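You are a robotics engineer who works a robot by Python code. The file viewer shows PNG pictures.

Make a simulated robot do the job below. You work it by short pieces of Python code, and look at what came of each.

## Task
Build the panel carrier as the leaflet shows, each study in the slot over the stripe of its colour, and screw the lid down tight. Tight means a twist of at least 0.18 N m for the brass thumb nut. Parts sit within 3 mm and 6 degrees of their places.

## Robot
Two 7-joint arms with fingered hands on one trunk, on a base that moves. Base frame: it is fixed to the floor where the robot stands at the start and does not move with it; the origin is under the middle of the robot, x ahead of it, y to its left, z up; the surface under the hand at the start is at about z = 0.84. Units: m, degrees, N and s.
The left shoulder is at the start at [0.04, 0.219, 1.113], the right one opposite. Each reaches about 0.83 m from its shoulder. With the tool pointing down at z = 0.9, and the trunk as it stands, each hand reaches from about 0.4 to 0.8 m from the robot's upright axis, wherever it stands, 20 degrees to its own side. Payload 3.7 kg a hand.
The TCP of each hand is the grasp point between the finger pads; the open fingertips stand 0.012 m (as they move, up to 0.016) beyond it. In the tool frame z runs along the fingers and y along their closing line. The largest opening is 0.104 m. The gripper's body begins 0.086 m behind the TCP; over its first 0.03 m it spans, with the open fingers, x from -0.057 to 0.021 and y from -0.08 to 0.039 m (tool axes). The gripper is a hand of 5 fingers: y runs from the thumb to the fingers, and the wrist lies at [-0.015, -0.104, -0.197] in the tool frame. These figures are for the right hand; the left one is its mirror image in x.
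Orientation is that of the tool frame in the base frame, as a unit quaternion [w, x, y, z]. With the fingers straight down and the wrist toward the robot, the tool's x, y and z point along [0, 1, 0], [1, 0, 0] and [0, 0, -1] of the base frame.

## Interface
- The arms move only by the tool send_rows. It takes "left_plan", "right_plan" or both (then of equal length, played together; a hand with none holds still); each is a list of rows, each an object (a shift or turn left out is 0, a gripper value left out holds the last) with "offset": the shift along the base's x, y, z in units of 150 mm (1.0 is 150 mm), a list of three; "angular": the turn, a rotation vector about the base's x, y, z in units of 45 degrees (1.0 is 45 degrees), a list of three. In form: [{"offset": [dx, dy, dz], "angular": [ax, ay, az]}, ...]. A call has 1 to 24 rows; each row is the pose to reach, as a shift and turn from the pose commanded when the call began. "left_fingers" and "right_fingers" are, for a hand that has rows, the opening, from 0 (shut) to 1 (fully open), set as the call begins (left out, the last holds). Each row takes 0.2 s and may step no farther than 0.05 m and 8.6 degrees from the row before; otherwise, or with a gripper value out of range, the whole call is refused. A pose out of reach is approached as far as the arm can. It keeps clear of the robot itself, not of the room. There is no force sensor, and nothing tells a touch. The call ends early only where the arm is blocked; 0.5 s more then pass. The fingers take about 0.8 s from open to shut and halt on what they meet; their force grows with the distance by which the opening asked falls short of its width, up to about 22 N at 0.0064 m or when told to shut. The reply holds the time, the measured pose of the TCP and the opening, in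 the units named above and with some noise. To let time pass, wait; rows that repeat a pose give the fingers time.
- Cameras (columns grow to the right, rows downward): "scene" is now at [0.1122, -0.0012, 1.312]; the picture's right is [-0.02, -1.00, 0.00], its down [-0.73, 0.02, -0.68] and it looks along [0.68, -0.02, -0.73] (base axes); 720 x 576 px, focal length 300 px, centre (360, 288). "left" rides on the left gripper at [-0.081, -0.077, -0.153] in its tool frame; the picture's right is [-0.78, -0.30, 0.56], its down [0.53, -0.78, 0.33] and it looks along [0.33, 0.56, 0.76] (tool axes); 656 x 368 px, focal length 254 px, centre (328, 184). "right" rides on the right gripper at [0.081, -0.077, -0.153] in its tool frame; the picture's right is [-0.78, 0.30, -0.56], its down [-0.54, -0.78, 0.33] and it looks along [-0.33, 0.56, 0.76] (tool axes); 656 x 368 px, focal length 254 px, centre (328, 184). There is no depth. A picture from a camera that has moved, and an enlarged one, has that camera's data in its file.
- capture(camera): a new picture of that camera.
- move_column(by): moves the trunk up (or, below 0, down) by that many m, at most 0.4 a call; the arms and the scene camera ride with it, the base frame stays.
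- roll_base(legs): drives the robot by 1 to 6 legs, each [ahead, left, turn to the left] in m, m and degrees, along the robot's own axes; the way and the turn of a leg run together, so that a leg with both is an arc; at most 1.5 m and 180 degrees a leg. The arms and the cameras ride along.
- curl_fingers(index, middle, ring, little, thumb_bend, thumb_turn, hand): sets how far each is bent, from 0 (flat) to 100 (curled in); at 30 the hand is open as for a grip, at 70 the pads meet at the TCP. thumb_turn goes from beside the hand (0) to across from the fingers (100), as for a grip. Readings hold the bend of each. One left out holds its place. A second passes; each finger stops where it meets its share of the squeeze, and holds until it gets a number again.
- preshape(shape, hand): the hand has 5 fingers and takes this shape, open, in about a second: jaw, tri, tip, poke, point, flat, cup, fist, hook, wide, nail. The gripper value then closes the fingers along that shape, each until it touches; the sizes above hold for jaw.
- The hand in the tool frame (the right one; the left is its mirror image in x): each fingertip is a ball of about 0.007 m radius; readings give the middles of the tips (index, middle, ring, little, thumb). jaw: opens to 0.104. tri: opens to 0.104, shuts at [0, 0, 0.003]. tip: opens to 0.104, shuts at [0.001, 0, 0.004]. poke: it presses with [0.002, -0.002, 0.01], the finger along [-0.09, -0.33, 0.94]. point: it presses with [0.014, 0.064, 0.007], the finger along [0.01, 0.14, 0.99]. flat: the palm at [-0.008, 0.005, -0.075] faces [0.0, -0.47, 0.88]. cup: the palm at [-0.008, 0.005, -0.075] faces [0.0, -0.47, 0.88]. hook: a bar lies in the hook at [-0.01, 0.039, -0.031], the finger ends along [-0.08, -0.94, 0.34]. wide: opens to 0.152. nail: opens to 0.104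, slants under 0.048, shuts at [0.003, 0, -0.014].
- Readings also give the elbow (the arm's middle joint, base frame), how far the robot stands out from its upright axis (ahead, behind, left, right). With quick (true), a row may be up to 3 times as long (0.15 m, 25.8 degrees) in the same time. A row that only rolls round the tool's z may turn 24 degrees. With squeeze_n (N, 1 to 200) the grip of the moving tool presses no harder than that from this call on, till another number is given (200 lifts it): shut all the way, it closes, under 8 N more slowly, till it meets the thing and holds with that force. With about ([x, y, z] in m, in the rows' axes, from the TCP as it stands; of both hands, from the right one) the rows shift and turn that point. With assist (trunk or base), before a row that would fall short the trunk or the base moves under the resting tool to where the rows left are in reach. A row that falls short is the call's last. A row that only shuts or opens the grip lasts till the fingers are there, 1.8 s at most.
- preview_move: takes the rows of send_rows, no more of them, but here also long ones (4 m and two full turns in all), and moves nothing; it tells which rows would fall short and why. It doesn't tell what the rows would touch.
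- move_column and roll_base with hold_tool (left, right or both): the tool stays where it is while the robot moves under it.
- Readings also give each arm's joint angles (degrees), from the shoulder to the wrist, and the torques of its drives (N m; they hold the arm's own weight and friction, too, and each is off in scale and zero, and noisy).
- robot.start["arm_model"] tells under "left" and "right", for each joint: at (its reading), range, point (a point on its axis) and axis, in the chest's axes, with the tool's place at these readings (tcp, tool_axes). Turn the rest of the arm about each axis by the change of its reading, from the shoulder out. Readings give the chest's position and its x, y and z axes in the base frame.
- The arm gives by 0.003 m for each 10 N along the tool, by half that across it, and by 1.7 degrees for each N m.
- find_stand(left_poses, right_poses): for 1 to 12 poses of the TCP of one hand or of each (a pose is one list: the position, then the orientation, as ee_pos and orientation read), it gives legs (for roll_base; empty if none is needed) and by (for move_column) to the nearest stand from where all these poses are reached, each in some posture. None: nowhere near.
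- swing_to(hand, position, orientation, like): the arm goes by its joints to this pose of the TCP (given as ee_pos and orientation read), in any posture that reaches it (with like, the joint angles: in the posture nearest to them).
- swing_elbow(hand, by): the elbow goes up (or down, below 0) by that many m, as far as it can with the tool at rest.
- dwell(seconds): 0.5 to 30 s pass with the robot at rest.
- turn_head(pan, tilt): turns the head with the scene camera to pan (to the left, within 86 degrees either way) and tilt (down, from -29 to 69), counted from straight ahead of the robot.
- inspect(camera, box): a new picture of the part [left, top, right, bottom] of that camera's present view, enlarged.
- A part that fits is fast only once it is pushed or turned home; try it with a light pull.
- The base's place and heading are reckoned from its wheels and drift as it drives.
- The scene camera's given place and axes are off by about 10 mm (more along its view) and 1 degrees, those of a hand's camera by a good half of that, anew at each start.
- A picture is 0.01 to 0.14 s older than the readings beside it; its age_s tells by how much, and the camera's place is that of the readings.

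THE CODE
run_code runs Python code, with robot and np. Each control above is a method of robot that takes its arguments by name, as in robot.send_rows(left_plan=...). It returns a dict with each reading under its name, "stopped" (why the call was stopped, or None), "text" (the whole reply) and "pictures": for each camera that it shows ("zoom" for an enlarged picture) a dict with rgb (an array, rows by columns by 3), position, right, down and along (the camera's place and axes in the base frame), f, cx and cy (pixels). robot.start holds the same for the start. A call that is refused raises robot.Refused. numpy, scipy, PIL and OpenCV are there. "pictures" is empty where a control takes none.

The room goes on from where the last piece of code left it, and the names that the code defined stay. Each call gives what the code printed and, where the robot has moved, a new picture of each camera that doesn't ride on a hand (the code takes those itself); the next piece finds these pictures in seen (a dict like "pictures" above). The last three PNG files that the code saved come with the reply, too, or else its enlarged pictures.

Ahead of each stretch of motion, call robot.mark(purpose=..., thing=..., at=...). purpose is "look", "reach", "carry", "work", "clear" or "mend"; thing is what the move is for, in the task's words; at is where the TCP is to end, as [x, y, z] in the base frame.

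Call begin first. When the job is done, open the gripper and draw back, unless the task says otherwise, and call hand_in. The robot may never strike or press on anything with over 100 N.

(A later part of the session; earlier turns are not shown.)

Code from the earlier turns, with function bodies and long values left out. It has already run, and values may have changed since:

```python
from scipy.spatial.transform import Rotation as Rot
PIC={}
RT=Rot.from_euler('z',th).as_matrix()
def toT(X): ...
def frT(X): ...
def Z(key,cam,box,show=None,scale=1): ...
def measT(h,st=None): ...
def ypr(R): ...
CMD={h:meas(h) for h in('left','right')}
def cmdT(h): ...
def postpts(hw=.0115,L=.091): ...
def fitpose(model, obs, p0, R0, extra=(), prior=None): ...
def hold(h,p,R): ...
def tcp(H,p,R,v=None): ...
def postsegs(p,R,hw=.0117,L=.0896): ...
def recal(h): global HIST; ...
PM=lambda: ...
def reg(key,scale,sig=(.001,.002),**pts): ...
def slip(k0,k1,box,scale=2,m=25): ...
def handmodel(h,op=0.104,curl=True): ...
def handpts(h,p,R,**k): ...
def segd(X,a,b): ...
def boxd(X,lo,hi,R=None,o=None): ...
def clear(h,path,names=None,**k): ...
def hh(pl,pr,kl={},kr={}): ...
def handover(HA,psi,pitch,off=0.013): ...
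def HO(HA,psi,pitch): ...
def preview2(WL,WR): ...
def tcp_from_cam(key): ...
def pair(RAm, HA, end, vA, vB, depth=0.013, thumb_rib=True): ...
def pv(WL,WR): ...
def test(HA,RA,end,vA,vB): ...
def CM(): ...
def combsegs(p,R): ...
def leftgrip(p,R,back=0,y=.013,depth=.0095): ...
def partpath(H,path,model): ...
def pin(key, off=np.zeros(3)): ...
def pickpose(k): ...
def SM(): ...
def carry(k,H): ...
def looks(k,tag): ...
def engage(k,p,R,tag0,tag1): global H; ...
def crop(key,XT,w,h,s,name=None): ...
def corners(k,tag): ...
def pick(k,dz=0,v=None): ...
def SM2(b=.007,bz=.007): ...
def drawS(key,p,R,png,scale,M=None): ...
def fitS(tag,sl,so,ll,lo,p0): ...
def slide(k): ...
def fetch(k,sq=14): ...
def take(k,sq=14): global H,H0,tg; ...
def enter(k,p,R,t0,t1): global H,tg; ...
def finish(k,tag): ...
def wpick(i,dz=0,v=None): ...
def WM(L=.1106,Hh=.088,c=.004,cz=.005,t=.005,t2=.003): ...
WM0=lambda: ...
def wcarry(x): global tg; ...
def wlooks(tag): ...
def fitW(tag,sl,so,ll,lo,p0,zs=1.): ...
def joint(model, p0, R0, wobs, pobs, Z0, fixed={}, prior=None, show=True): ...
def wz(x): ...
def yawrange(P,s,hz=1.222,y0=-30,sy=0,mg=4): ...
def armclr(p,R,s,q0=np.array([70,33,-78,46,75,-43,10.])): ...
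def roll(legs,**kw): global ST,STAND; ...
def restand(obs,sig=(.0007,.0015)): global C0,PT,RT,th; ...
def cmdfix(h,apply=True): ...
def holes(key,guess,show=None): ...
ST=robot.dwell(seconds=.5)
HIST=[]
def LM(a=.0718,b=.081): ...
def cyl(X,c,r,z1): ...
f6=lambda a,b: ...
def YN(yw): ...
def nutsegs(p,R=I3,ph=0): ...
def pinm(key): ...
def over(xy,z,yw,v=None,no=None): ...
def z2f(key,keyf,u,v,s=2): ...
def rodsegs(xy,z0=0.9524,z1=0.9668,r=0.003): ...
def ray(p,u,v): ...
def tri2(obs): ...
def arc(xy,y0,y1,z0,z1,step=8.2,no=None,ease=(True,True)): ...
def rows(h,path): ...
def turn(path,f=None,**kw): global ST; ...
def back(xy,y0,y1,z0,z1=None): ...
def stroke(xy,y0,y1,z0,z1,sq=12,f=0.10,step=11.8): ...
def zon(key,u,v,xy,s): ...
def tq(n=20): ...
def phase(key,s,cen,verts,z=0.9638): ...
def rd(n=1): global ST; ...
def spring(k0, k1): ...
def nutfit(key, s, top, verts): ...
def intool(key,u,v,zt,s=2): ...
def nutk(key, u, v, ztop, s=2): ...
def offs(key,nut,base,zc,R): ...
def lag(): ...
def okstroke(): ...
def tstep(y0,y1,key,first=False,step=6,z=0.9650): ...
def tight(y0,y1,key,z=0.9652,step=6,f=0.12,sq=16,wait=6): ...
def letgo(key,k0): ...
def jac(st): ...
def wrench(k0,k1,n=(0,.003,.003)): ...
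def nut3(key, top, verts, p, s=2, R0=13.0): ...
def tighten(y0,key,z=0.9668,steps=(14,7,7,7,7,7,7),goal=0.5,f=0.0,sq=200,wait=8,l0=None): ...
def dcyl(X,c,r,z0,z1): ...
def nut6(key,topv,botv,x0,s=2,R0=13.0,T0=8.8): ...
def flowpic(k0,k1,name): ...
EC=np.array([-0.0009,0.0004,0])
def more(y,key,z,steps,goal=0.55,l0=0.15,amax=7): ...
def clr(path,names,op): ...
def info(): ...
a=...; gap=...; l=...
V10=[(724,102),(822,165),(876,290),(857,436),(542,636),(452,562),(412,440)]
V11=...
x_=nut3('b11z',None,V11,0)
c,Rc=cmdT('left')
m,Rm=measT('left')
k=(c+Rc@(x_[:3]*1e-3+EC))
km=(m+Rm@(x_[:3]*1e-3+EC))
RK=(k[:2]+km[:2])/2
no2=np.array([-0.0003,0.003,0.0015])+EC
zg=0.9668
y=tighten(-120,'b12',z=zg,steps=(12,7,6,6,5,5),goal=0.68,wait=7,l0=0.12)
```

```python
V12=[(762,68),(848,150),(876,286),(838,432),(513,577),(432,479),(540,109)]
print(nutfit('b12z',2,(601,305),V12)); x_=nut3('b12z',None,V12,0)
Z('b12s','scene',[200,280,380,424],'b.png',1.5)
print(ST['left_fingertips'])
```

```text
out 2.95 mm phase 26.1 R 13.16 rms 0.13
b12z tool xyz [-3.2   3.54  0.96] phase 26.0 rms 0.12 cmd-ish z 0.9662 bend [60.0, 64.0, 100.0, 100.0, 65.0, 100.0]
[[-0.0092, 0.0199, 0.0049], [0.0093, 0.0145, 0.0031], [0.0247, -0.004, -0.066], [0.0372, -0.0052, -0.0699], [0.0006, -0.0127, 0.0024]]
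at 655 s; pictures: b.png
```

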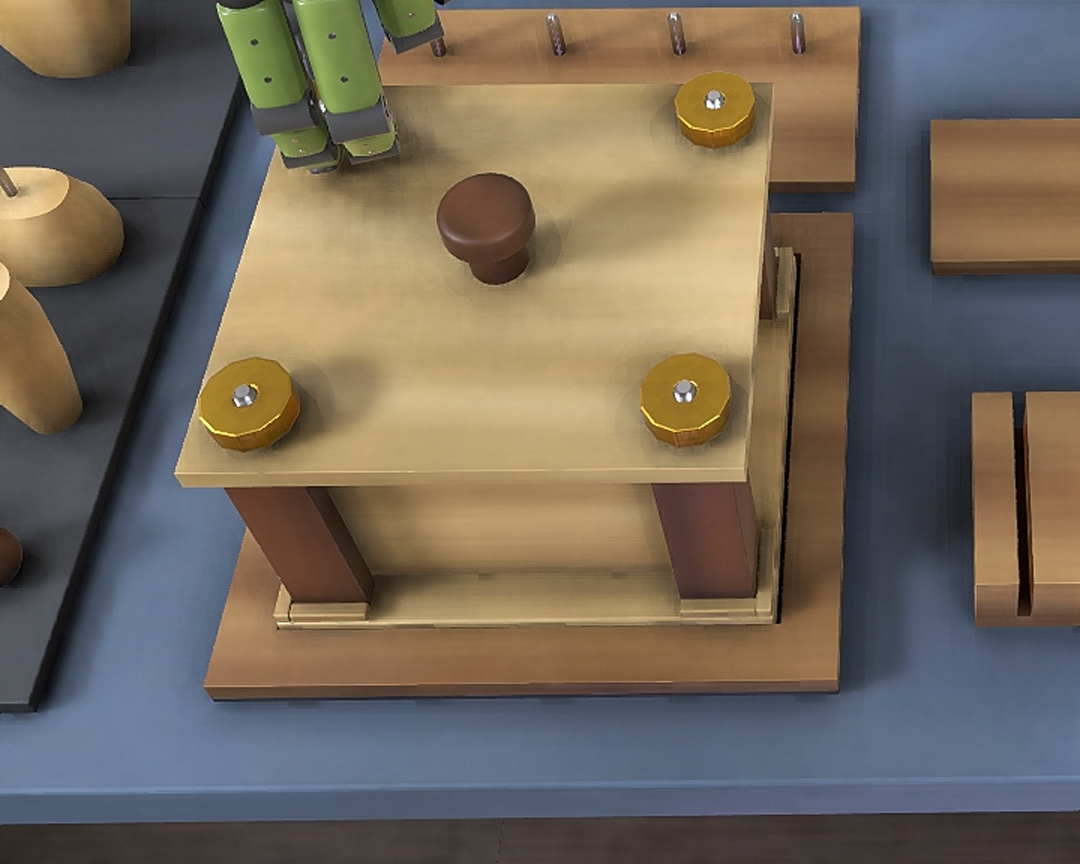

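```python
y=more(y,'b13',zg,(5,5),goal=0.7,l0=0.12,amax=7)
```

```text
left T [0.0557 0.0611 0.9663] ypr [-165.3   -1.2   -0.4] err mm [ 0.  -1.8 -0.5] deg [0.39 0.05 0.73] open 0.0179 q [89.6, 21.0, -102.3, 48.5, 123.6, -109.1, -136.2] t 655.9
   yaw -166 lag 0.61 asym 5.4 gap 29.9 thumb x 0.6 tq [15.41, 1.74, 3.27, -0.62, -0.1, -1.84, -0.03] [60.0, 64.0, 100.0, 100.0, 65.0, 100.0]
left T [0.0556 0.0606 0.9662] ypr [-170.6   -1.4   -0.3] err mm [-0.1 -1.9 -0.6] deg [0.27 0.27 0.38] open 0.0179 q [89.6, 19.8, -102.5, 47.8, 121.7, -110.9, -140.7] t 656.4
   yaw -171 lag 0.26 asym 5.4 gap 29.9 thumb x 0.6 tq [14.8, 1.76, 3.59, -0.89, -0.24, -2.08, 0.0] [60.0, 64.0, 100.0, 100.0, 65.0, 100.0]
at 656 s; pictures: scene, a.png, c.png
```

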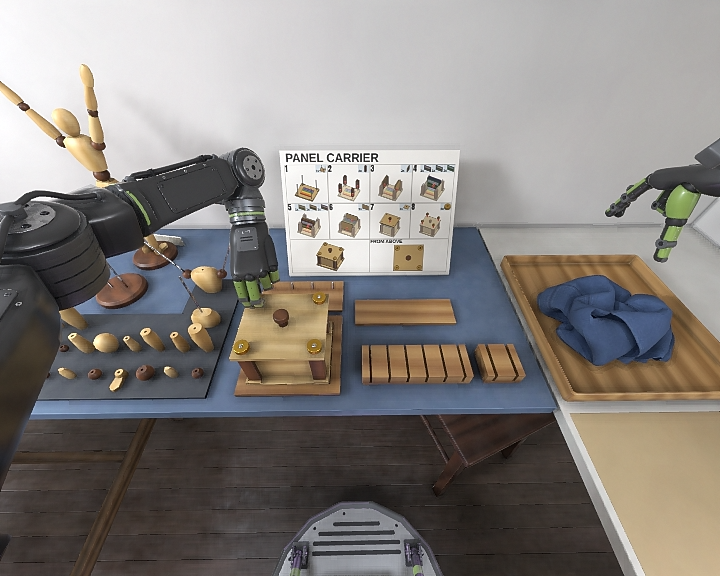

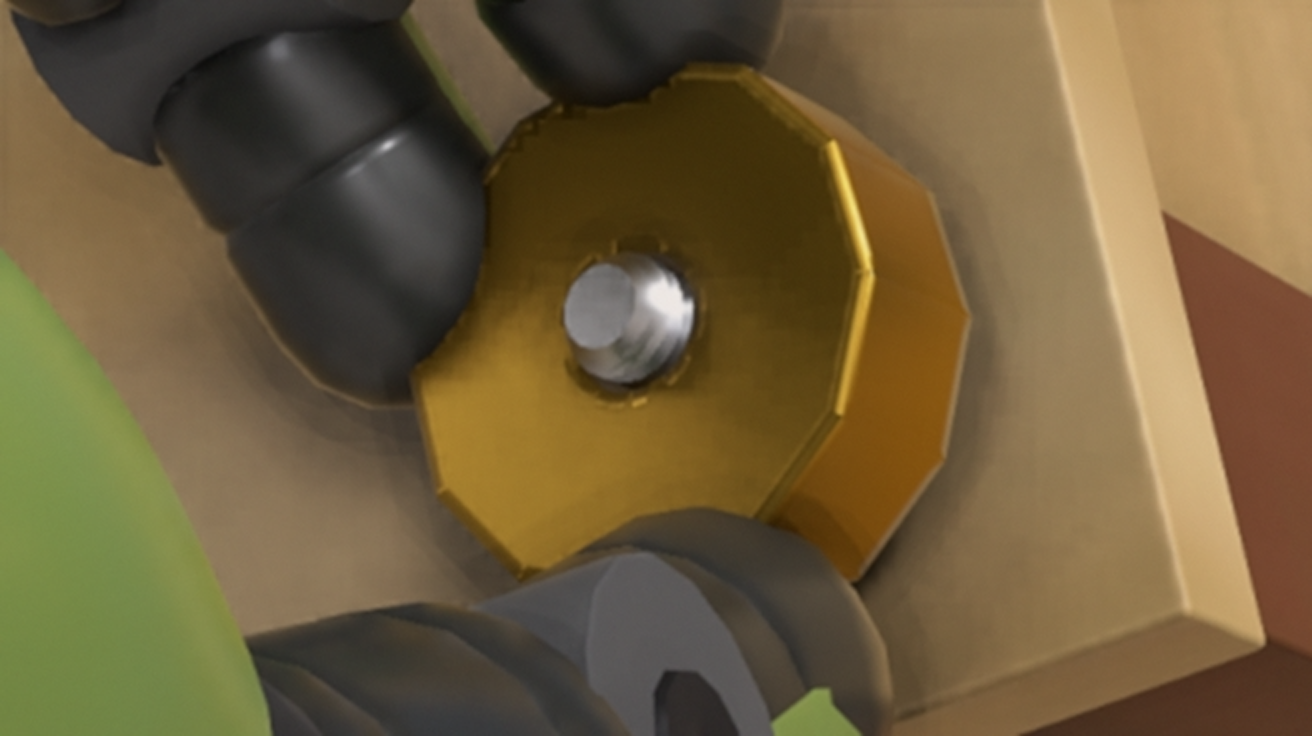

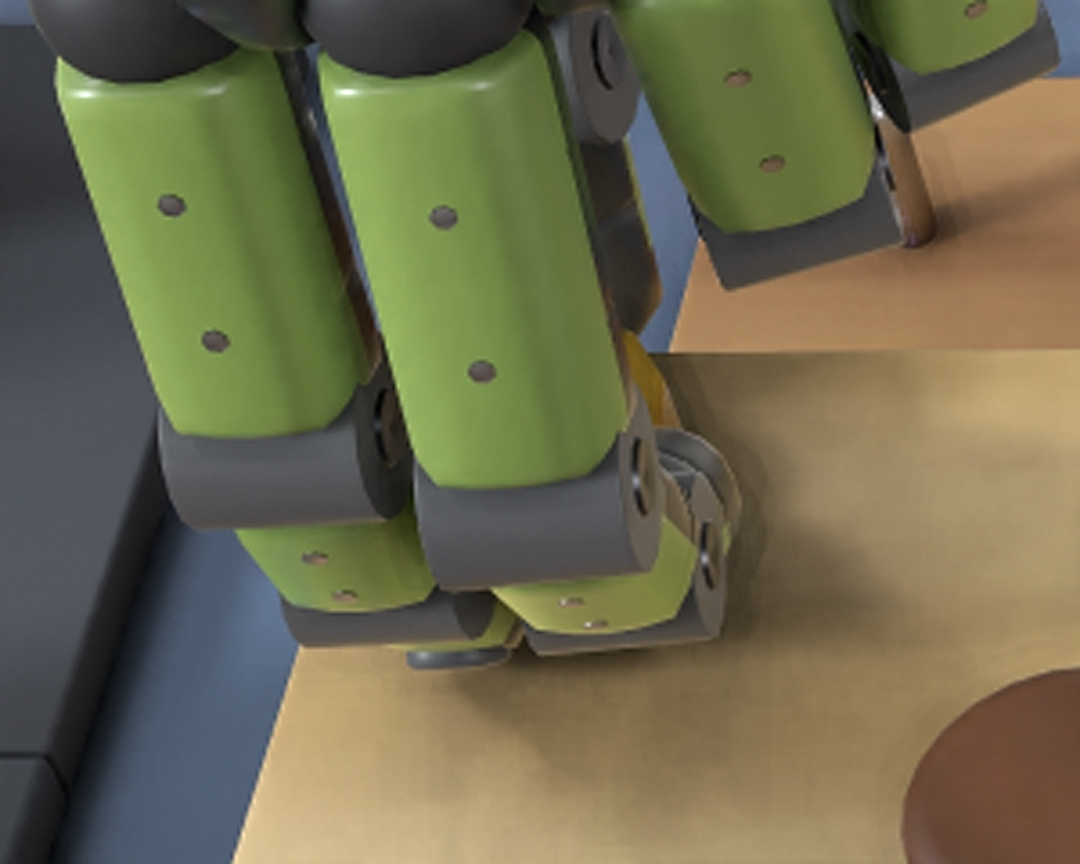

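```python
def lags(n=4):
    global ST
    out=[]; keep=ST
    for i in range(n):
        r=robot.capture(camera='left')
        if 'left_orientation' in r:
            ST=dict(keep); ST.update({k:v for k,v in r.items() if k.startswith('left_')}); out.append(round(float(lag()[0]),2))
    ST=keep; return out
print([k for k in ST])
print(lags(3))
V13=[(750,66),(838,139),(874,272),(843,418),(521,582),(438,494),(412,372)]
print(nutfit('b13z',2,(599,306),V13))
Z('b13f','left',[0,0,656,368])
letgo('b14','b13'); print(lag(),lags(3))
```

```text
['stopped', 'text', 'time', 'left_ee_pos', 'left_orientation', 'left_opening', 'left_shape', 'left_bend', 'left_fingertips', 'left_joint angles', 'left_joint torques', 'left_elbow', 'right_ee_pos', 'right_orientation', 'right_opening', 'right_shape', 'right_bend', 'right_fingertips', 'right_joint angles', 'right_joint torques', 'right_elbow', "left joints allow a turn about the tool's z of", 'trunk travel left (down, up)', 'robot x, y, heading', 'stands out', 'chest position', 'chest axes', 'head pan, tilt', 'pictures']
[]
out 2.98 mm phase 19.1 R 13.15 rms 0.08
left T [0.0555 0.0616 0.9664] ypr [-171.    -1.3   -0.4] err mm [-0.1 -1.  -0.4] deg [ 0.35  0.19 -0.03] open 0.0384 q [89.6, 19.7, -102.6, 47.8, 121.4, -111.1, -141.0] t 657.8
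   tq [14.89, 1.22, 3.89, -0.68, 0.54, -0.81, 0.09]
146 rot deg [ 0.08   0.006 -0.879] cam shift [1.29 0.55 0.22] med res 0.25 => twist 0.517
(np.float64(-0.032625272610336445), array([-0.1225, -0.9886, -0.4   ])) []
at 658 s; pictures: scene, b.png
```

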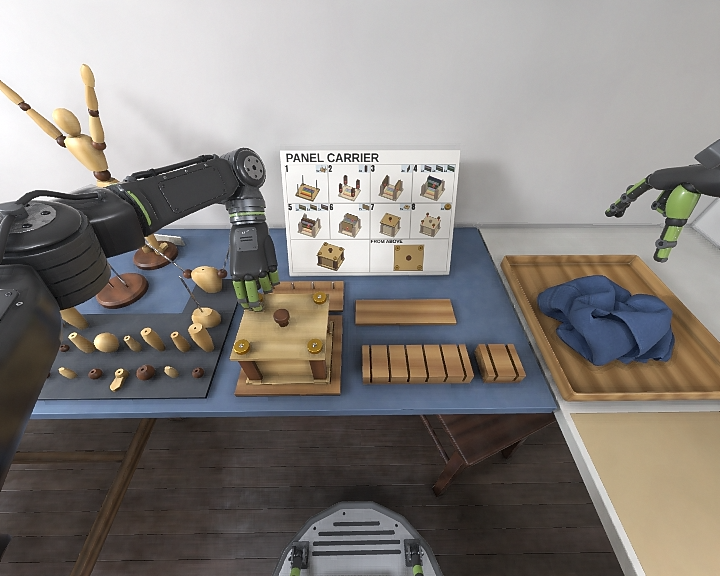

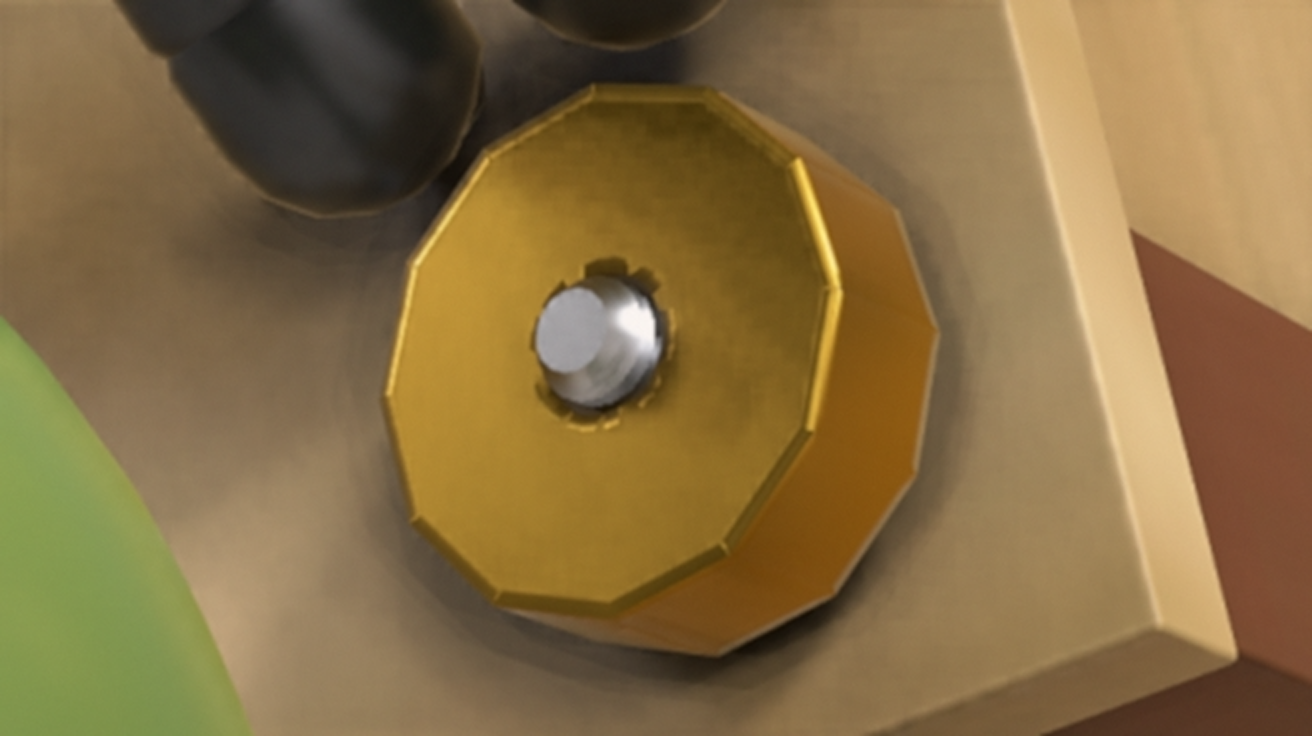

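```python
V14=[(714,87),(803,155),(842,288),(814,433),(729,553),(612,616),(494,602),(411,521),(384,396),(410,263),(485,152),(593,85)]
print(nutfit('b14z',2,(569,330),V14)); x_=nut3('b14z',None,V14,0)
c,Rc=cmdT('left'); m,Rm=measT('left')
k=(c+Rc@(x_[:3]*1e-3+EC)); km=(m+Rm@(x_[:3]*1e-3+EC)); print('cmd',k,'meas',km, 'RK',RK)
RK=np.array([0.0518,0.0627]); zg=0.9667
turn(arc(RK,-171,-135,0.9668,zg,step=12,no=no2),f=0.36,quick=True)
Z('b15z','left',[295,200,365,245],'b.png',2); Z('b15f','left',[0,0,656,368])
```

```text
out 2.80 mm phase 20.4 R 13.10 rms 0.12
b14z tool xyz [-0.76  3.88  1.69] phase 20.4 rms 0.1 cmd-ish z 0.9664 bend [56.0, 55.0, 96.0, 97.0, 55.0, 100.0]
cmd [0.0511 0.0635 0.9652] meas [0.051  0.0626 0.9648] RK [0.0521 0.0632]
left T [0.0547 0.0645 0.9675] ypr [-134.7   -1.3   -0.3] err mm [-0.4  0.2  0.8] deg [0.15 0.23 0.29] open 0.0384 q [89.2, 31.7, -100.8, 58.4, 131.4, -93.3, -110.4] t 659.1
at 659 s; pictures: scene, b.png
```

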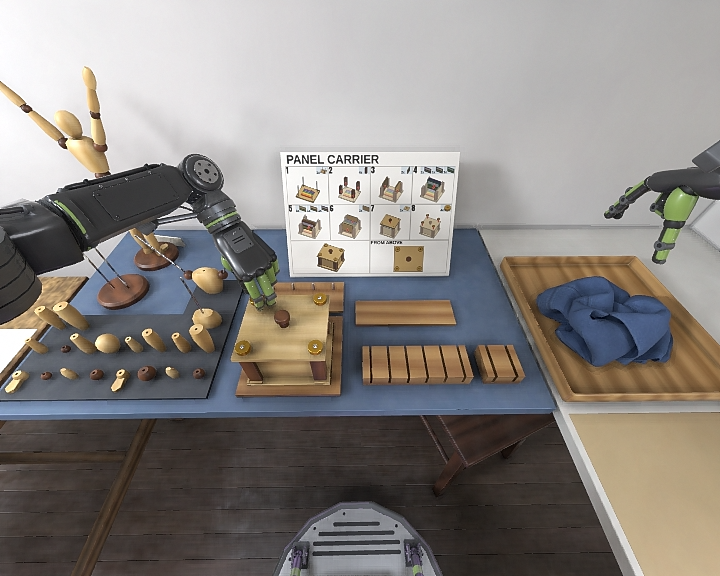

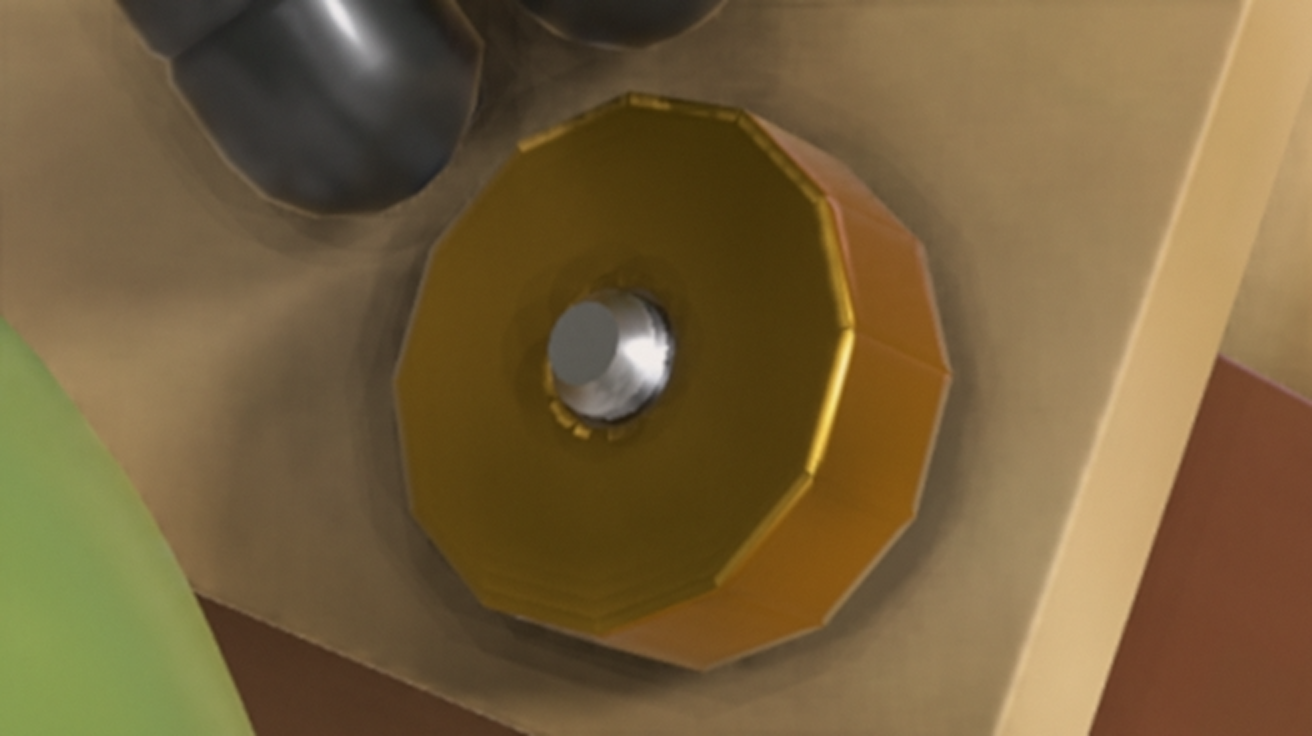

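```python
V15=[(746,107),(830,194),(855,330),(815,478),(722,588),(600,636),(484,606),(412,513),(394,382),(432,251),(519,145),(630,92)]
print(nutfit('b15z',2,(583,343),V15)); x_=nut3('b15z',None,V15,0)
def tight2(y,key,z,steps,goal=0.8,first=True):
    for i,d in enumerate(steps):
        P=arc(RK,y,y-d,z,z,step=4.1,no=no2,ease=(False,False)); 
        if first and i==0:
            w=over(RK,z,y,no=no2); turn([(frT(w[0]),RT@w[1])]*7+P+[P[-1]],f=0.0,squeeze_n=200)
        else: turn(P+[P[-1]])
        y-=d
        t=np.array(ST['left_fingertips'])*1000; l,e=lag(); a=t[0,1]-t[1,1]; gap=(t[0,1]+t[1,1])/2-t[4,1]
        print('   yaw',y,'lag %.2f'%l,'asym %.1f gap %.1f thumb x %.1f'%(a,gap,t[4,0]),'tq',ST['left_joint torques'],ST['left_bend'])
        if l>=goal or abs(a)>7 or gap<25 or np.hypot(e[0],e[1])>3.3: break
    Z(key+'f','left',[0,0,656,368]); Z(key+'z','left',[295,200,365,245],'a.png',2)
    return y
y=tight2(-135,'b16',0.9663,(16,7,6,5),goal=0.8)
```

```text
out 2.71 mm phase 20.5 R 13.13 rms 0.08
b15z tool xyz [-1.41  2.56  1.11] phase 20.5 rms 0.08 cmd-ish z 0.9675 bend [56.0, 55.0, 95.0, 96.0, 55.0, 100.0]
left T [0.0554 0.061  0.9655] ypr [-150.4   -1.6   -0.3] err mm [-0.  -2.3 -0.8] deg [0.07 0.52 0.55] open 0.0164 q [88.6, 25.5, -100.4, 51.5, 127.5, -103.1, -123.7] t 662.7
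   yaw -151 lag 0.55 asym 4.3 gap 30.2 thumb x 0.2 tq [14.88, 1.68, 3.81, 0.01, 0.44, -1.2, 0.05] [61.0, 65.0, 100.0, 100.0, 65.0, 100.0]
left T [0.0558 0.0601 0.9661] ypr [-157.7   -1.6   -0.2] err mm [ 0.4 -2.7 -0.2] deg [0.04 0.49 0.27] open 0.0164 q [88.5, 23.1, -100.5, 49.3, 125.1, -106.5, -130.0] t 663.6
   yaw -158 lag 0.27 asym 4.4 gap 29.1 thumb x 0.4 tq [14.27, 1.87, 3.65, -1.04, -0.18, -1.91, 0.11] [61.0, 65.0, 100.0, 100.0, 65.0, 100.0]
left T [0.0559 0.0589 0.9665] ypr [-163.6   -1.3    0.1] err mm [ 0.5 -3.6  0.2] deg [-0.08  0.06  0.42] open 0.0164 q [88.6, 21.7, -100.6, 48.8, 123.0, -108.5, -134.6] t 664.5
   yaw -164 lag 0.42 asym 4.4 gap 29.4 thumb x -0.9 tq [14.69, 2.37, 3.14, -1.22, -0.53, -2.17, 0.07] [60.0, 66.0, 100.0, 100.0, 65.0, 100.0]
at 665 s; pictures: scene, a.png
```

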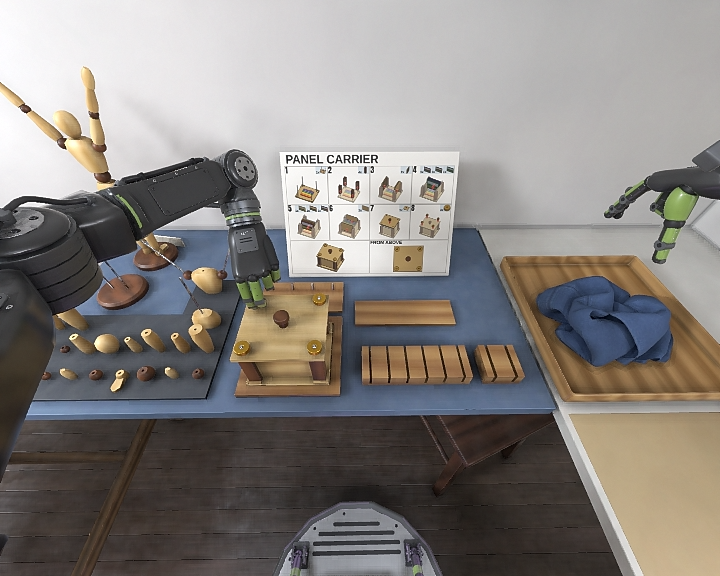

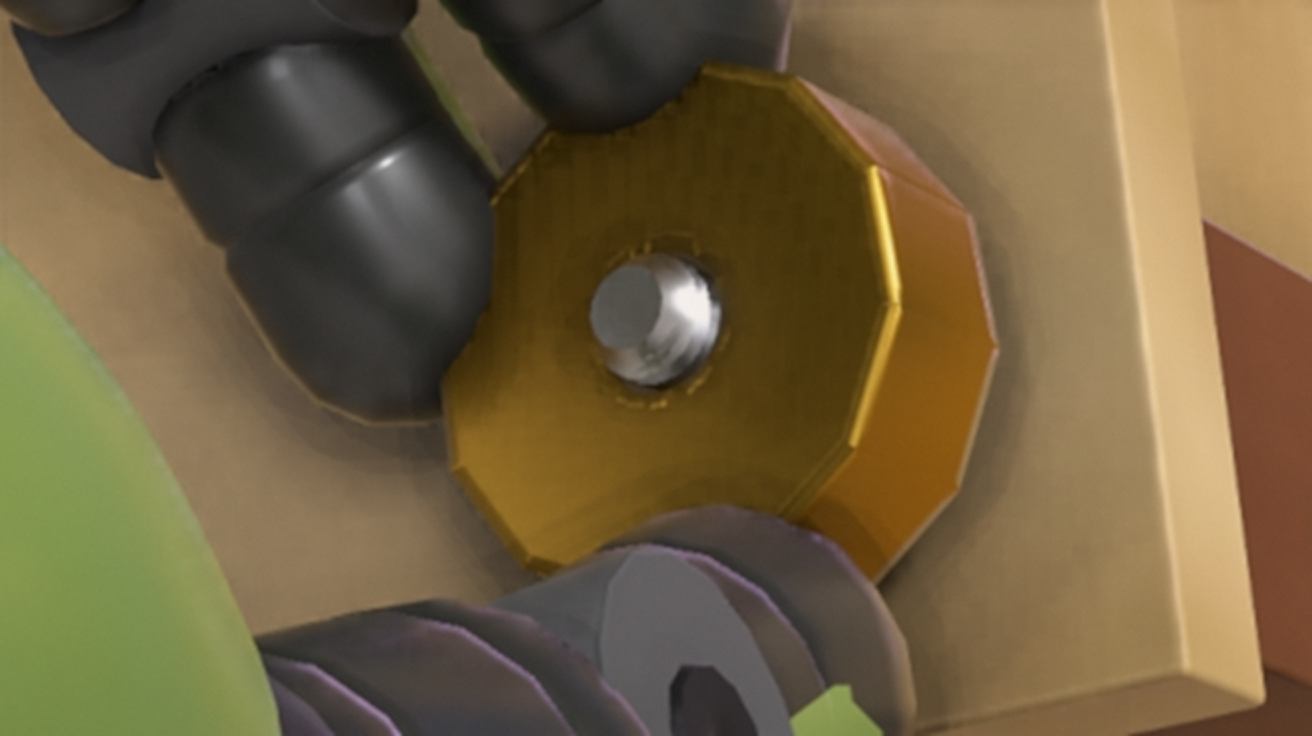

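```python
Z('b16s','scene',[200,280,380,424],'c.png',1.5)
letgo('b17','b16'); print(lag())
V16=[(796,76),(880,162),(902,305),(858,448),(535,576),(450,470),(548,130)]
print(nutfit('b16z',2,(625,307),V16)); nut3('b16z',None,V16,0)
```

```text
left T [0.0551 0.0625 0.9653] ypr [-163.8   -1.1   -0.2] err mm [-0.4  0.  -1. ] deg [ 0.17 -0.02  0.16] open 0.0387 q [88.7, 21.6, -100.7, 48.8, 122.8, -108.7, -134.8] t 665.8
   tq [14.91, 1.06, 4.19, -0.31, 0.61, -0.7, 0.1]
139 rot deg [ 0.27   0.039 -0.235] cam shift [0.32 1.79 0.51] med res 0.24 => twist 0.138
(np.float64(0.16491022647530618), array([-0.3726,  0.0462, -1.    ]))
out 3.00 mm phase 21.0 R 13.04 rms 0.44
b16z tool xyz [-4.12  2.54  0.97] phase 21.2 rms 0.41 cmd-ish z 0.9665 bend [60.0, 66.0, 100.0, 100.0, 65.0, 100.0]
at 666 s; pictures: scene, c.png, b.png
```

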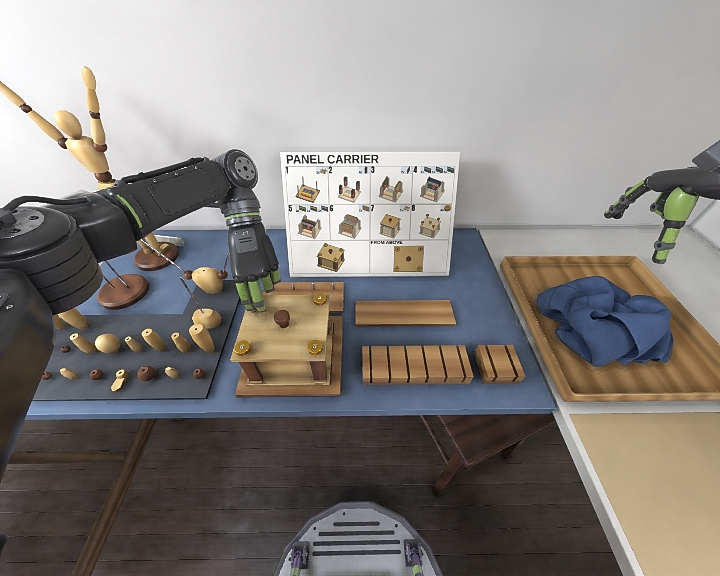

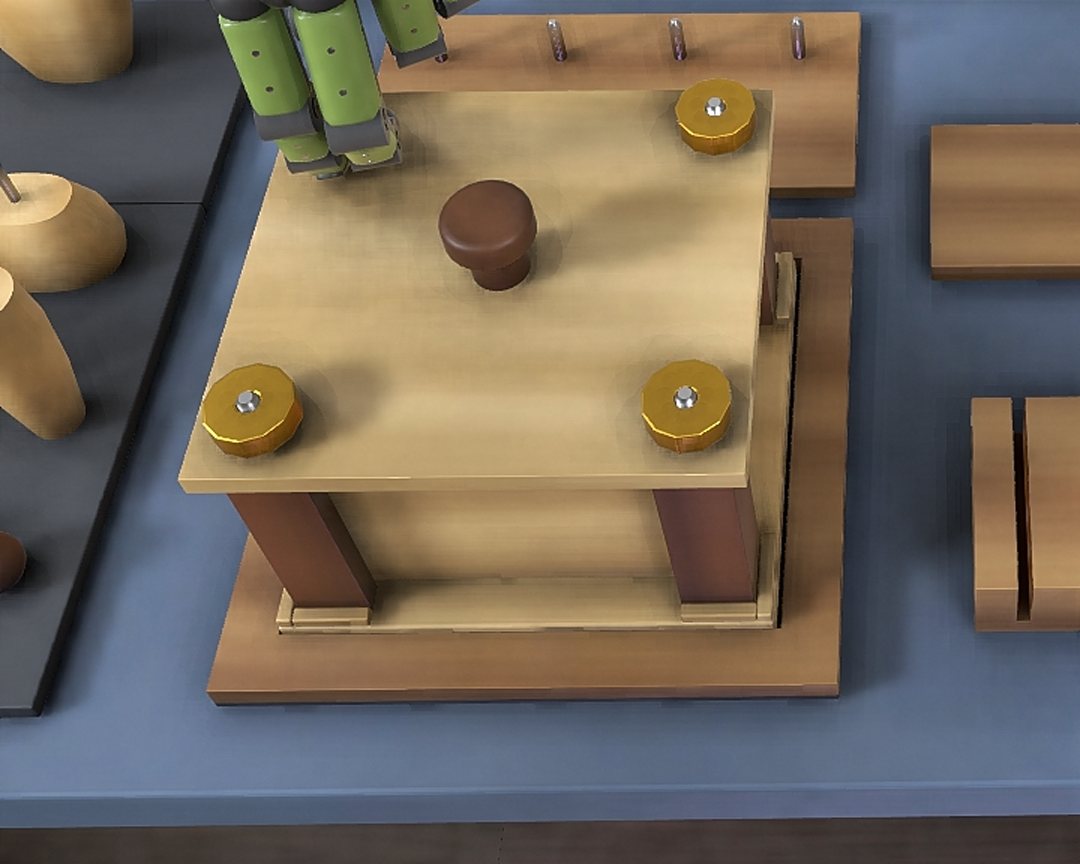

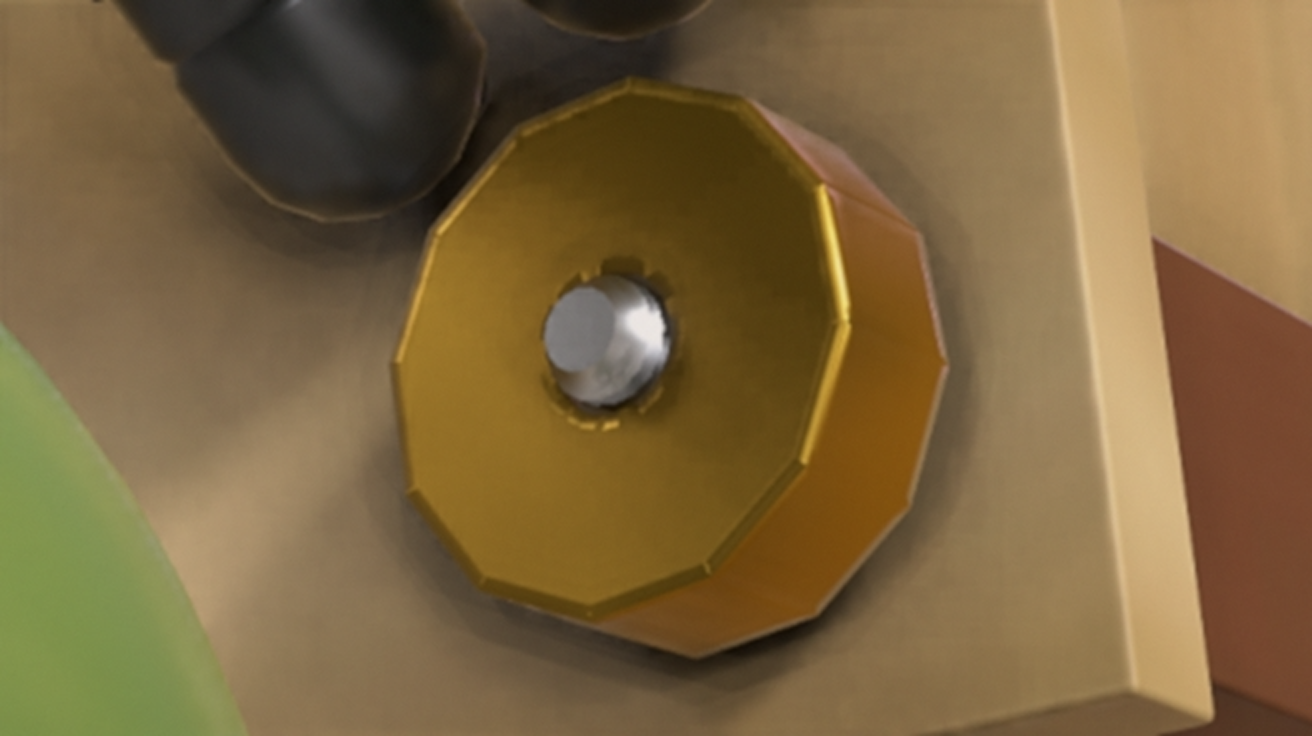

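```python
V17=[(746,95),(826,183),(850,322),(808,467),(711,573),(590,618),(478,586),(407,493),(393,364),(431,233),(513,131),(630,79)]
print(nutfit('b17z',2,(579,330),V17)); x_=nut3('b17z',None,V17,0)
def kinfo(k):
    st=PIC[k]['st']; q=st['left_orientation']; R=RT.T@Rot.from_quat([q[1],q[2],q[3],q[0]]).as_matrix(); p=toT(st['left_ee_pos'])
    t=np.array(st['left_fingertips'])*1000
    print(k,st['time'],p.round(4),ypr(R).round(2),st['left_opening'],st['left_bend'][:2],st['left_bend'][4],t[[0,1,4]].round(1).tolist(),st['left_joint torques'][3:])
for k in PIC:
    if k.endswith('z') and PIC[k]['cam']=='left' and PIC[k]['st']['time']>400: kinfo(k)
print(len(HIST))
print([round(float(np.degrees(h[2][2])),2) for h in HIST if h[0]=='left' and h[3]][-110:])
```

```text
.0 [[-8.6, 28.7, 2.4], [8.9, 29.9, 3.9], [0.5, -30.1, 2.5]] [-0.27, 0.58, -0.27, 0.07]
p16z 470.2 [-0.0562  0.062   0.9643] [-54.95  -1.45  -0.43] 0.0437 [53.0, 53.0] 53.0 [[-8.6, 28.7, 2.4], [9.2, 29.5, 3.8], [0.5, -30.1, 2.5]] [0.61, 0.0, 0.79, 0.05]
p17z 472.8 [-0.0504  0.0632  0.9638] [-78.7   -1.59  -0.26] 0.0177 [61.0, 68.0] 63.0 [[-8.3, 17.7, 5.2], [9.6, 11.4, 2.9], [1.3, -15.6, 2.7]] [1.14, 0.87, -0.74, 0.1]
p18z 474.1 [-0.0525  0.0637  0.963 ] [-78.81  -1.42  -0.46] 0.0396 [55.0, 56.0] 54.0 [[-9.6, 26.6, 4.0], [7.6, 26.0, 4.1], [-0.3, -27.3, 2.4]] [-0.06, 0.32, 0.67, 0.1]
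p19z 477.3 [-0.0517  0.0623  0.9646] [-118.96   -1.41   -0.18] 0.0165 [64.0, 68.0] 65.0 [[-7.4, 16.1, 2.5], [9.8, 11.3, 1.8], [-4.1, -10.4, 1.1]] [1.04, 1.25, -1.01, 0.11]
p20z 478.6 [-0.0532  0.0624  0.9629] [-119.07   -1.31   -0.31] 0.0393 [56.0, 55.0] 55.0 [[-7.7, 25.4, 4.4], [9.1, 25.9, 4.7], [0.1, -27.0, 2.8]] [0.01, 0.82, 0.1, 0.11]
p21z 482.4 [-0.0523  0.0628  0.9642] [-139.35   -1.37   -0.18] 0.0178 [61.0, 64.0] 65.0 [[-9.3, 18.8, 4.7], [9.4, 16.1, 2.7], [0.1, -12.7, 2.5]] [-0.09, 0.74, -1.73, 0.06]
p22z 483.7 [-0.0523  0.0631  0.9649] [-139.82   -1.19   -0.35] 0.0392 [56.0, 55.0] 54.0 [[-9.0, 25.9, 4.0], [7.9, 26.2, 2.8], [0.0, -27.4, 3.2]] [0.32, 0.89, -0.2, 0.09]
q2z 492.0 [0.1287 0.0328 0.9029] [-73.84  -0.99  -0.28] 0.0178 [63.0, 67.0] 62.0 [[-8.8, 16.2, 3.9], [9.8, 12.2, 3.0], [1.0, -18.2, 2.8]] [-0.77, 0.73, 0.29, 0.06]
q4z 499.0 [-0.0608 -0.0623  0.9729] [69.89 -1.61 -0.05] 0.017 [63.0, 66.0] 62.0 [[-8.8, 16.2, 3.9], [8.7, 12.3, 3.0], [0.3, -18.4, 3.3]] [-0.5, -0.21, -1.1, 0.13]
q5z 500.2 [-0.0596 -0.0614  0.9674] [66.45 -1.51 -0.24] 0.017 [63.0, 67.0] 62.0 [[-8.8, 16.2, 3.9], [8.7, 12.3, 3.0], [-1.5, -17.3, 3.7]] [-0.58, -0.2, -0.31, 0.05]
q6z 505.5 [-0.058  -0.0658  0.967 ] [165.93  -1.38   0.06] 0.0182 [63.0, 67.0] 62.0 [[-8.0, 16.3, 4.0], [8.8, 11.3, 2.9], [0.8, -17.2, 1.9]] [-0.86, -0.52, -1.51, 0.21]
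q7z 510.8 [-0.0596 -0.0629  0.9669] [60.   -1.19 -0.31] 0.0408 [54.0, 54.0] 54.0 [[-9.1, 27.0, 3.6], [8.5, 27.7, 3.6], [0.2, -27.7, 2.6]] [-0.1, -0.41, -1.04, 0.11]
q8z 516.4 [-0.0561 -0.0642  0.9674] [160.18  -1.45   0.22] 0.0202 [63.0, 65.0] 63.0 [[-9.3, 17.1, 4.1], [9.3, 14.8, 1.9], [-0.9, -16.2, 2.2]] [-0.73, -0.14, -1.39, 0.11]
q9z 527.9 [-0.0562 -0.0631  0.9659] [160.02  -1.63  -0.1 ] 0.0204 [63.0, 64.0] 61.0 [[-9.2, 16.2, 4.5], [8.5, 16.0, 3.1], [-0.7, -17.3, 1.6]] [-1.11, 0.21, -1.58, 0.13]
q10z 539.2 [-0.0548 -0.0608  0.9651] [159.86  -1.63  -0.26] 0.0154 [64.0, 64.0] 63.0 [[-8.7, 14.1, 3.7], [8.4, 14.7, 3.6], [-0.5, -16.2, 3.4]] [-0.81, 0.53, -0.79, 0.08]
q11z 544.7 [-0.0593 -0.0602  0.9656] [-9.68 -1.43 -0.56] 0.0404 [55.0, 54.0] 54.0 [[-9.1, 27.0, 4.1], [8.1, 27.0, 3.8], [0.0, -27.5, 2.9]] [0.34, -0.78, -0.23, 0.06]
q12z 547.9 [-0.0568 -0.0568  0.9661] [-79.87  -1.7   -0.27] 0.0226 [61.0, 62.0] 62.0 [[-8.1, 18.6, 4.3], [9.1, 18.6, 3.7], [-0.3, -15.0, 1.9]] [-0.12, 0.45, -0.04, 0.04]
q13z 553.6 [-0.0523 -0.0602  0.9655] [-140.55   -1.41    0.09] 0.0191 [62.0, 64.0] 63.0 [[-9.4, 17.8, 4.7], [8.0, 15.5, 2.5], [-1.2, -13.8, 1.8]] [0.51, 0.84, -1.98, 0.17]
q14z 554.9 [-0.056  -0.0598  0.9654] [-140.58   -1.34   -0.42] 0.0362 [55.0, 55.0] 57.0 [[-9.2, 26.9, 4.4], [7.5, 25.9, 3.8], [-0.6, -26.9, 3.6]] [-0.04, 0.84, -0.11, 0.08]
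q15z 564.1 [-0.0557 -0.0638  0.966 ] [143.29  -1.62  -0.27] 0.0159 [62.0, 64.0] 64.0 [[-7.8, 16.7, 4.7], [9.2, 14.7, 3.6], [0.4, -14.0, 3.0]] [0.48, 1.09, -1.43, 0.09]
q16z 567.4 [-0.0583 -0.0648  0.9659] [111.32  -1.56  -0.4 ] 0.0162 [62.0, 64.0] 64.0 [[-7.5, 18.1, 4.6], [9.2, 14.7, 3.6], [0.7, -13.6, 3.0]] [-0.5, 0.33, -1.1, -0.01]
q17z 571.7 [-0.0579 -0.0581  0.9669] [-69.63  -1.09  -0.35] 0.0409 [54.0, 54.0] 53.0 [[-9.7, 27.3, 4.6], [9.2, 27.5, 4.1], [0.4, -28.9, 3.3]] [-0.58, -0.12, 1.06, 0.07]
q18z 577.0 [-0.0545 -0.0585  0.9654] [-102.65   -1.59   -0.5 ] 0.0178 [61.0, 65.0] 64.0 [[-7.5, 19.3, 4.0], [9.7, 13.8, 3.7], [-1.5, -13.9, 2.0]] [0.41, 0.83, -0.09, 0.06]
q19z 578.4 [-0.0535 -0.0601  0.9662] [-116.08   -1.63   -0.19] 0.0168 [61.0, 65.0] 64.0 [[-8.4, 17.7, 3.8], [8.7, 13.7, 3.9], [-0.6, -13.9, 1.9]] [0.82, 1.15, -0.8, 0.01]
q20z 579.7 [-0.0538 -0.0586  0.9648] [-117.     -1.53   -0.31] 0.0389 [55.0, 55.0] 54.0 [[-8.2, 25.8, 3.6], [9.0, 25.5, 4.4], [-0.5, -27.4, 3.0]] [0.01, 0.65, 0.35, 0.08]
n1z 588.5 [0.1393 0.0834 0.8599] [91.97 -1.39  0.02] 0.0203 [61.0, 63.0] 62.0 [[-8.6, 18.0, 4.0], [7.9, 17.2, 3.8], [-0.9, -16.3, 2.0]] [-1.43, -0.61, -0.66, 0.07]
b1z 591.2 [0.0498 0.0595 0.9918] [80.21 -1.37 -0.18] 0.0218 [62.0, 64.0] 62.0 [[-7.6, 17.5, 2.8], [8.5, 15.4, 3.4], [0.4, -16.5, 1.6]] [-1.4, -0.45, -1.06, 0.06]
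b2z 592.6 [0.0513 0.0599 0.9726] [80.32 -1.38  0.16] 0.0218 [62.0, 64.0] 62.0 [[-7.6, 17.5, 2.8], [8.5, 15.4, 3.4], [0.4, -16.5, 1.6]] [-1.18, -0.62, -0.85, 0.08]
b3z 593.9 [0.0505 0.0609 0.9669] [80.32 -1.49  0.04] 0.0214 [62.0, 64.0] 62.0 [[-8.1, 18.3, 4.1], [7.6, 16.3, 2.8], [0.4, -16.5, 1.6]] [-0.97, -0.32, -0.42, 0.07]
b4z 599.2 [0.0533 0.0606 0.966 ] [-175.16   -1.31   -0.48] 0.0211 [62.0, 64.0] 62.0 [[-9.5, 16.4, 4.0], [8.5, 14.5, 2.9], [0.1, -14.9, 1.7]] [-1.54, -0.48, -1.13, 0.11]
b5z 609.9 [0.0534 0.0607 0.9665] [-175.     -1.25   -0.39] 0.0197 [62.0, 63.0] 62.0 [[-8.9, 17.6, 3.8], [8.8, 16.1, 4.1], [0.4, -17.7, 1.4]] [-1.06, 0.68, -0.88, 0.02]
b6z 620.4 [0.053  0.0624 0.9659] [-174.91   -1.72   -0.07] 0.0197 [62.0, 63.0] 62.0 [[-7.8, 16.8, 4.1], [8.5, 15.8, 3.9], [-0.3, -16.9, 3.1]] [-0.76, 0.22, -0.52, 0.11]
b7z 630.9 [0.054  0.061  0.9663] [-174.9    -1.57   -0.45] 0.0149 [64.0, 65.0] 64.0 [[-8.8, 13.8, 3.7], [8.2, 13.9, 2.8], [0.1, -14.9, 2.5]] [-1.13, 0.09, -0.94, 0.08]
b8z 635.3 [0.0492 0.06   0.9657] [50.   -1.6  -0.36] 0.0421 [54.0, 54.0] 53.0 [[-8.5, 27.4, 4.3], [8.7, 28.4, 2.9], [-0.8, -28.4, 2.5]] [-0.58, -0.85, -0.58, 0.04]
b9z 643.5 [0.053  0.0641 0.9645] [-130.01   -1.22   -0.21] 0.0186 [63.0, 63.0] 63.0 [[-9.8, 16.4, 3.2], [9.2, 16.4, 2.6], [-1.1, -17.0, 3.4]] [-0.53, 0.87, 0.17, 0.04]
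b10z 646.8 [0.0543 0.0608 0.9665] [-174.65   -1.44   -0.26] 0.0173 [61.0, 66.0] 63.0 [[-9.4, 17.7, 5.1], [9.0, 14.2, 3.6], [0.2, -16.1, 3.2]] [-0.99, -0.26, -0.74, 0.11]
b11z 649.2 [0.0539 0.0643 0.9655] [-119.77   -1.09   -0.44] 0.0418 [55.0, 54.0] 54.0 [[-8.7, 27.2, 3.5], [9.0, 28.0, 3.1], [0.2, -28.2, 2.6]] [-0.33, 0.81, -0.14, 0.1]
b12z 655.3 [0.0558 0.0605 0.9662] [-160.29   -1.7    -0.28] 0.0178 [60.0, 64.0] 65.0 [[-9.2, 19.9, 4.9], [9.3, 14.5, 3.1], [0.6, -12.7, 2.4]] [-0.65, 0.16, -2.02, 0.09]
b13z 656.4 [0.0556 0.0606 0.9662] [-170.61   -1.42   -0.31] 0.0179 [60.0, 64.0] 65.0 [[-9.2, 19.9, 4.9], [9.3, 14.5, 3.1], [0.6, -12.7, 2.4]] [-0.89, -0.24, -2.08, 0.0]
b14z 657.8 [0.0555 0.0616 0.9664] [-171.02   -1.33   -0.37] 0.0384 [56.0, 55.0] 55.0 [[-9.0, 24.5, 3.9], [9.1, 25.3, 4.4], [0.3, -27.2, 3.2]] [-0.68, 0.54, -0.81, 0.09]
b15z 659.1 [0.0547 0.0645 0.9675] [-134.7    -1.25   -0.27] 0.0384 [56.0, 55.0] 55.0 [[-9.0, 24.5, 3.9], [9.1, 25.3, 4.4], [0.3, -27.2, 3.2]] [-0.73, 0.92, -0.59, 0.05]
b16z 664.5 [0.0559 0.0589 0.9665] [-163.58   -1.28    0.06] 0.0164 [60.0, 66.0] 65.0 [[-8.4, 18.7, 4.3], [9.4, 14.3, 3.1], [-0.9, -12.9, 1.8]] [-1.22, -0.53, -2.17, 0.07]
b17z 665.8 [0.0551 0.0625 0.9653] [-163.83   -1.14   -0.15] 0.0387 [55.0, 55.0] 54.0 [[-8.3, 25.7, 4.0], [9.4, 25.9, 4.6], [-0.2, -26.6, 2.9]] [-0.31, 0.61, -0.7, 0.1]
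182
[-0.04, 0.18, -0.04, 0.34, 0.11, 0.22, 0.22, 0.02, -0.12, 0.51, 0.11, -0.14, -0.12, 0.34, 0.02, 0.37, 0.2, 0.22, 0.04, -0.33, 0.18, 0.04, 0.3, 0.18, 0.03, -0.08, 0.18, 0.65, 0.17, 0.16, 0.16, 0.16, 0.16, -0.22, -0.11, 0.44, -0.06, -0.0, 0.18, 0.34, 0.02, 0.11, -0.15, 0.31, 0.13, 0.12, 0.07, 0.3, 0.2, 0.24, 0.45, 0.41, 0.09, 0.16, 0.01, 0.28, 0.15, -0.07, 0.09, 0.28, 0.38, -0.09, 0.01, 0.31, 0.36, -0.06, 0.14, 0.34, 0.57, 0.92, -0.01, -0.03, 0.08, -0.03, -0.03, 0.2, 0.32, 0.32, -0.17, 0.32, -0.01, 0.2, 0.09, 0.09, 0.09, -0.01, -0.02, 0.12, 0.02, 0.18, 0.16, -0.01, -0.04, 0.06, 0.34, 0.22, 0.23, 0.23, 0.57, 0.29, 0.26, 0.7, 0.73, 0.38, -0.03, 0.29, 0.55, 0.27, 0.42, 0.16]
at 666 s; pictures: none, as the robot has not moved
```

```python
print(nutfit('b17z',2,(579,330),V17)); x_=nut3('b17z',None,V17,0)
am=robot.start['arm_model']['left']; print(am)
print([k for k in PIC if k.endswith('f') and PIC[k]['cam']=='left' and PIC[k]['st']['time']>330])
```

```text
out 2.61 mm phase 20.4 R 13.01 rms 0.13
b17z tool xyz [-1.07  3.77  1.85] phase 20.4 rms 0.12 cmd-ish z 0.9653 bend [55.0, 55.0, 97.0, 97.0, 54.0, 100.0]
{'at': [64.91, 58.55, -24.35, 113.05, 66.67, -106.64, 33.72], 'range': [[-66.0, 170.0], [-23.0, 147.0], [-147.0, 147.0], [2.0, 144.0], [-164.0, 164.0], [-115.0, 115.0], [-172.0, 172.0]], 'point': [[0.038, 0.1498, 0.0008], [0.038, 0.2184, 0.0008], [0.0831, 0.2996, -0.0201], [0.2021, 0.4847, -0.0554], [0.2597, 0.4488, 0.0123], [0.3517, 0.3428, 0.1535], [0.3849, 0.3428, 0.1096]], 'axis': [[0.0, -1.0, -0.0007], [0.4225, -0.0006, 0.9064], [-0.473, -0.8532, 0.2199], [0.5302, -0.4749, -0.7024], [-0.4624, 0.5324, -0.7091], [-0.4425, -0.8315, -0.3358], [-0.6038, -0.0005, 0.7971]], 'slides': [False, False, False, False, False, False, False], 'tcp': [0.4567, 0.328, -0.0435],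 'tool_axes': [[0.0001, 1.0, 0.0007], [1.0, -0.0001, 0.0025], [0.0025, 0.0007, -1.0]]}
['m10f', 'x0f', 'x1f', 't4f', 't5f', 't6f', 'p2f', 'p3f', 'p11f', 'p12f', 'p13f', 'p14f', 'p17f', 'p18f', 'p19f', 'p20f', 'p21f', 'p22f', 'q0f', 'q3f', 'q13f', 'q14f', 'q15f', 'q16f', 'q18f', 'q19f', 'q20f', 'n1gf', 'b8f', 'b9f', 'b10f', 'b11f', 'b12f', 'b13f', 'b14f', 'b15f', 'b16f', 'b17f']
at 666 s; pictures: none, as the robot has not moved
```

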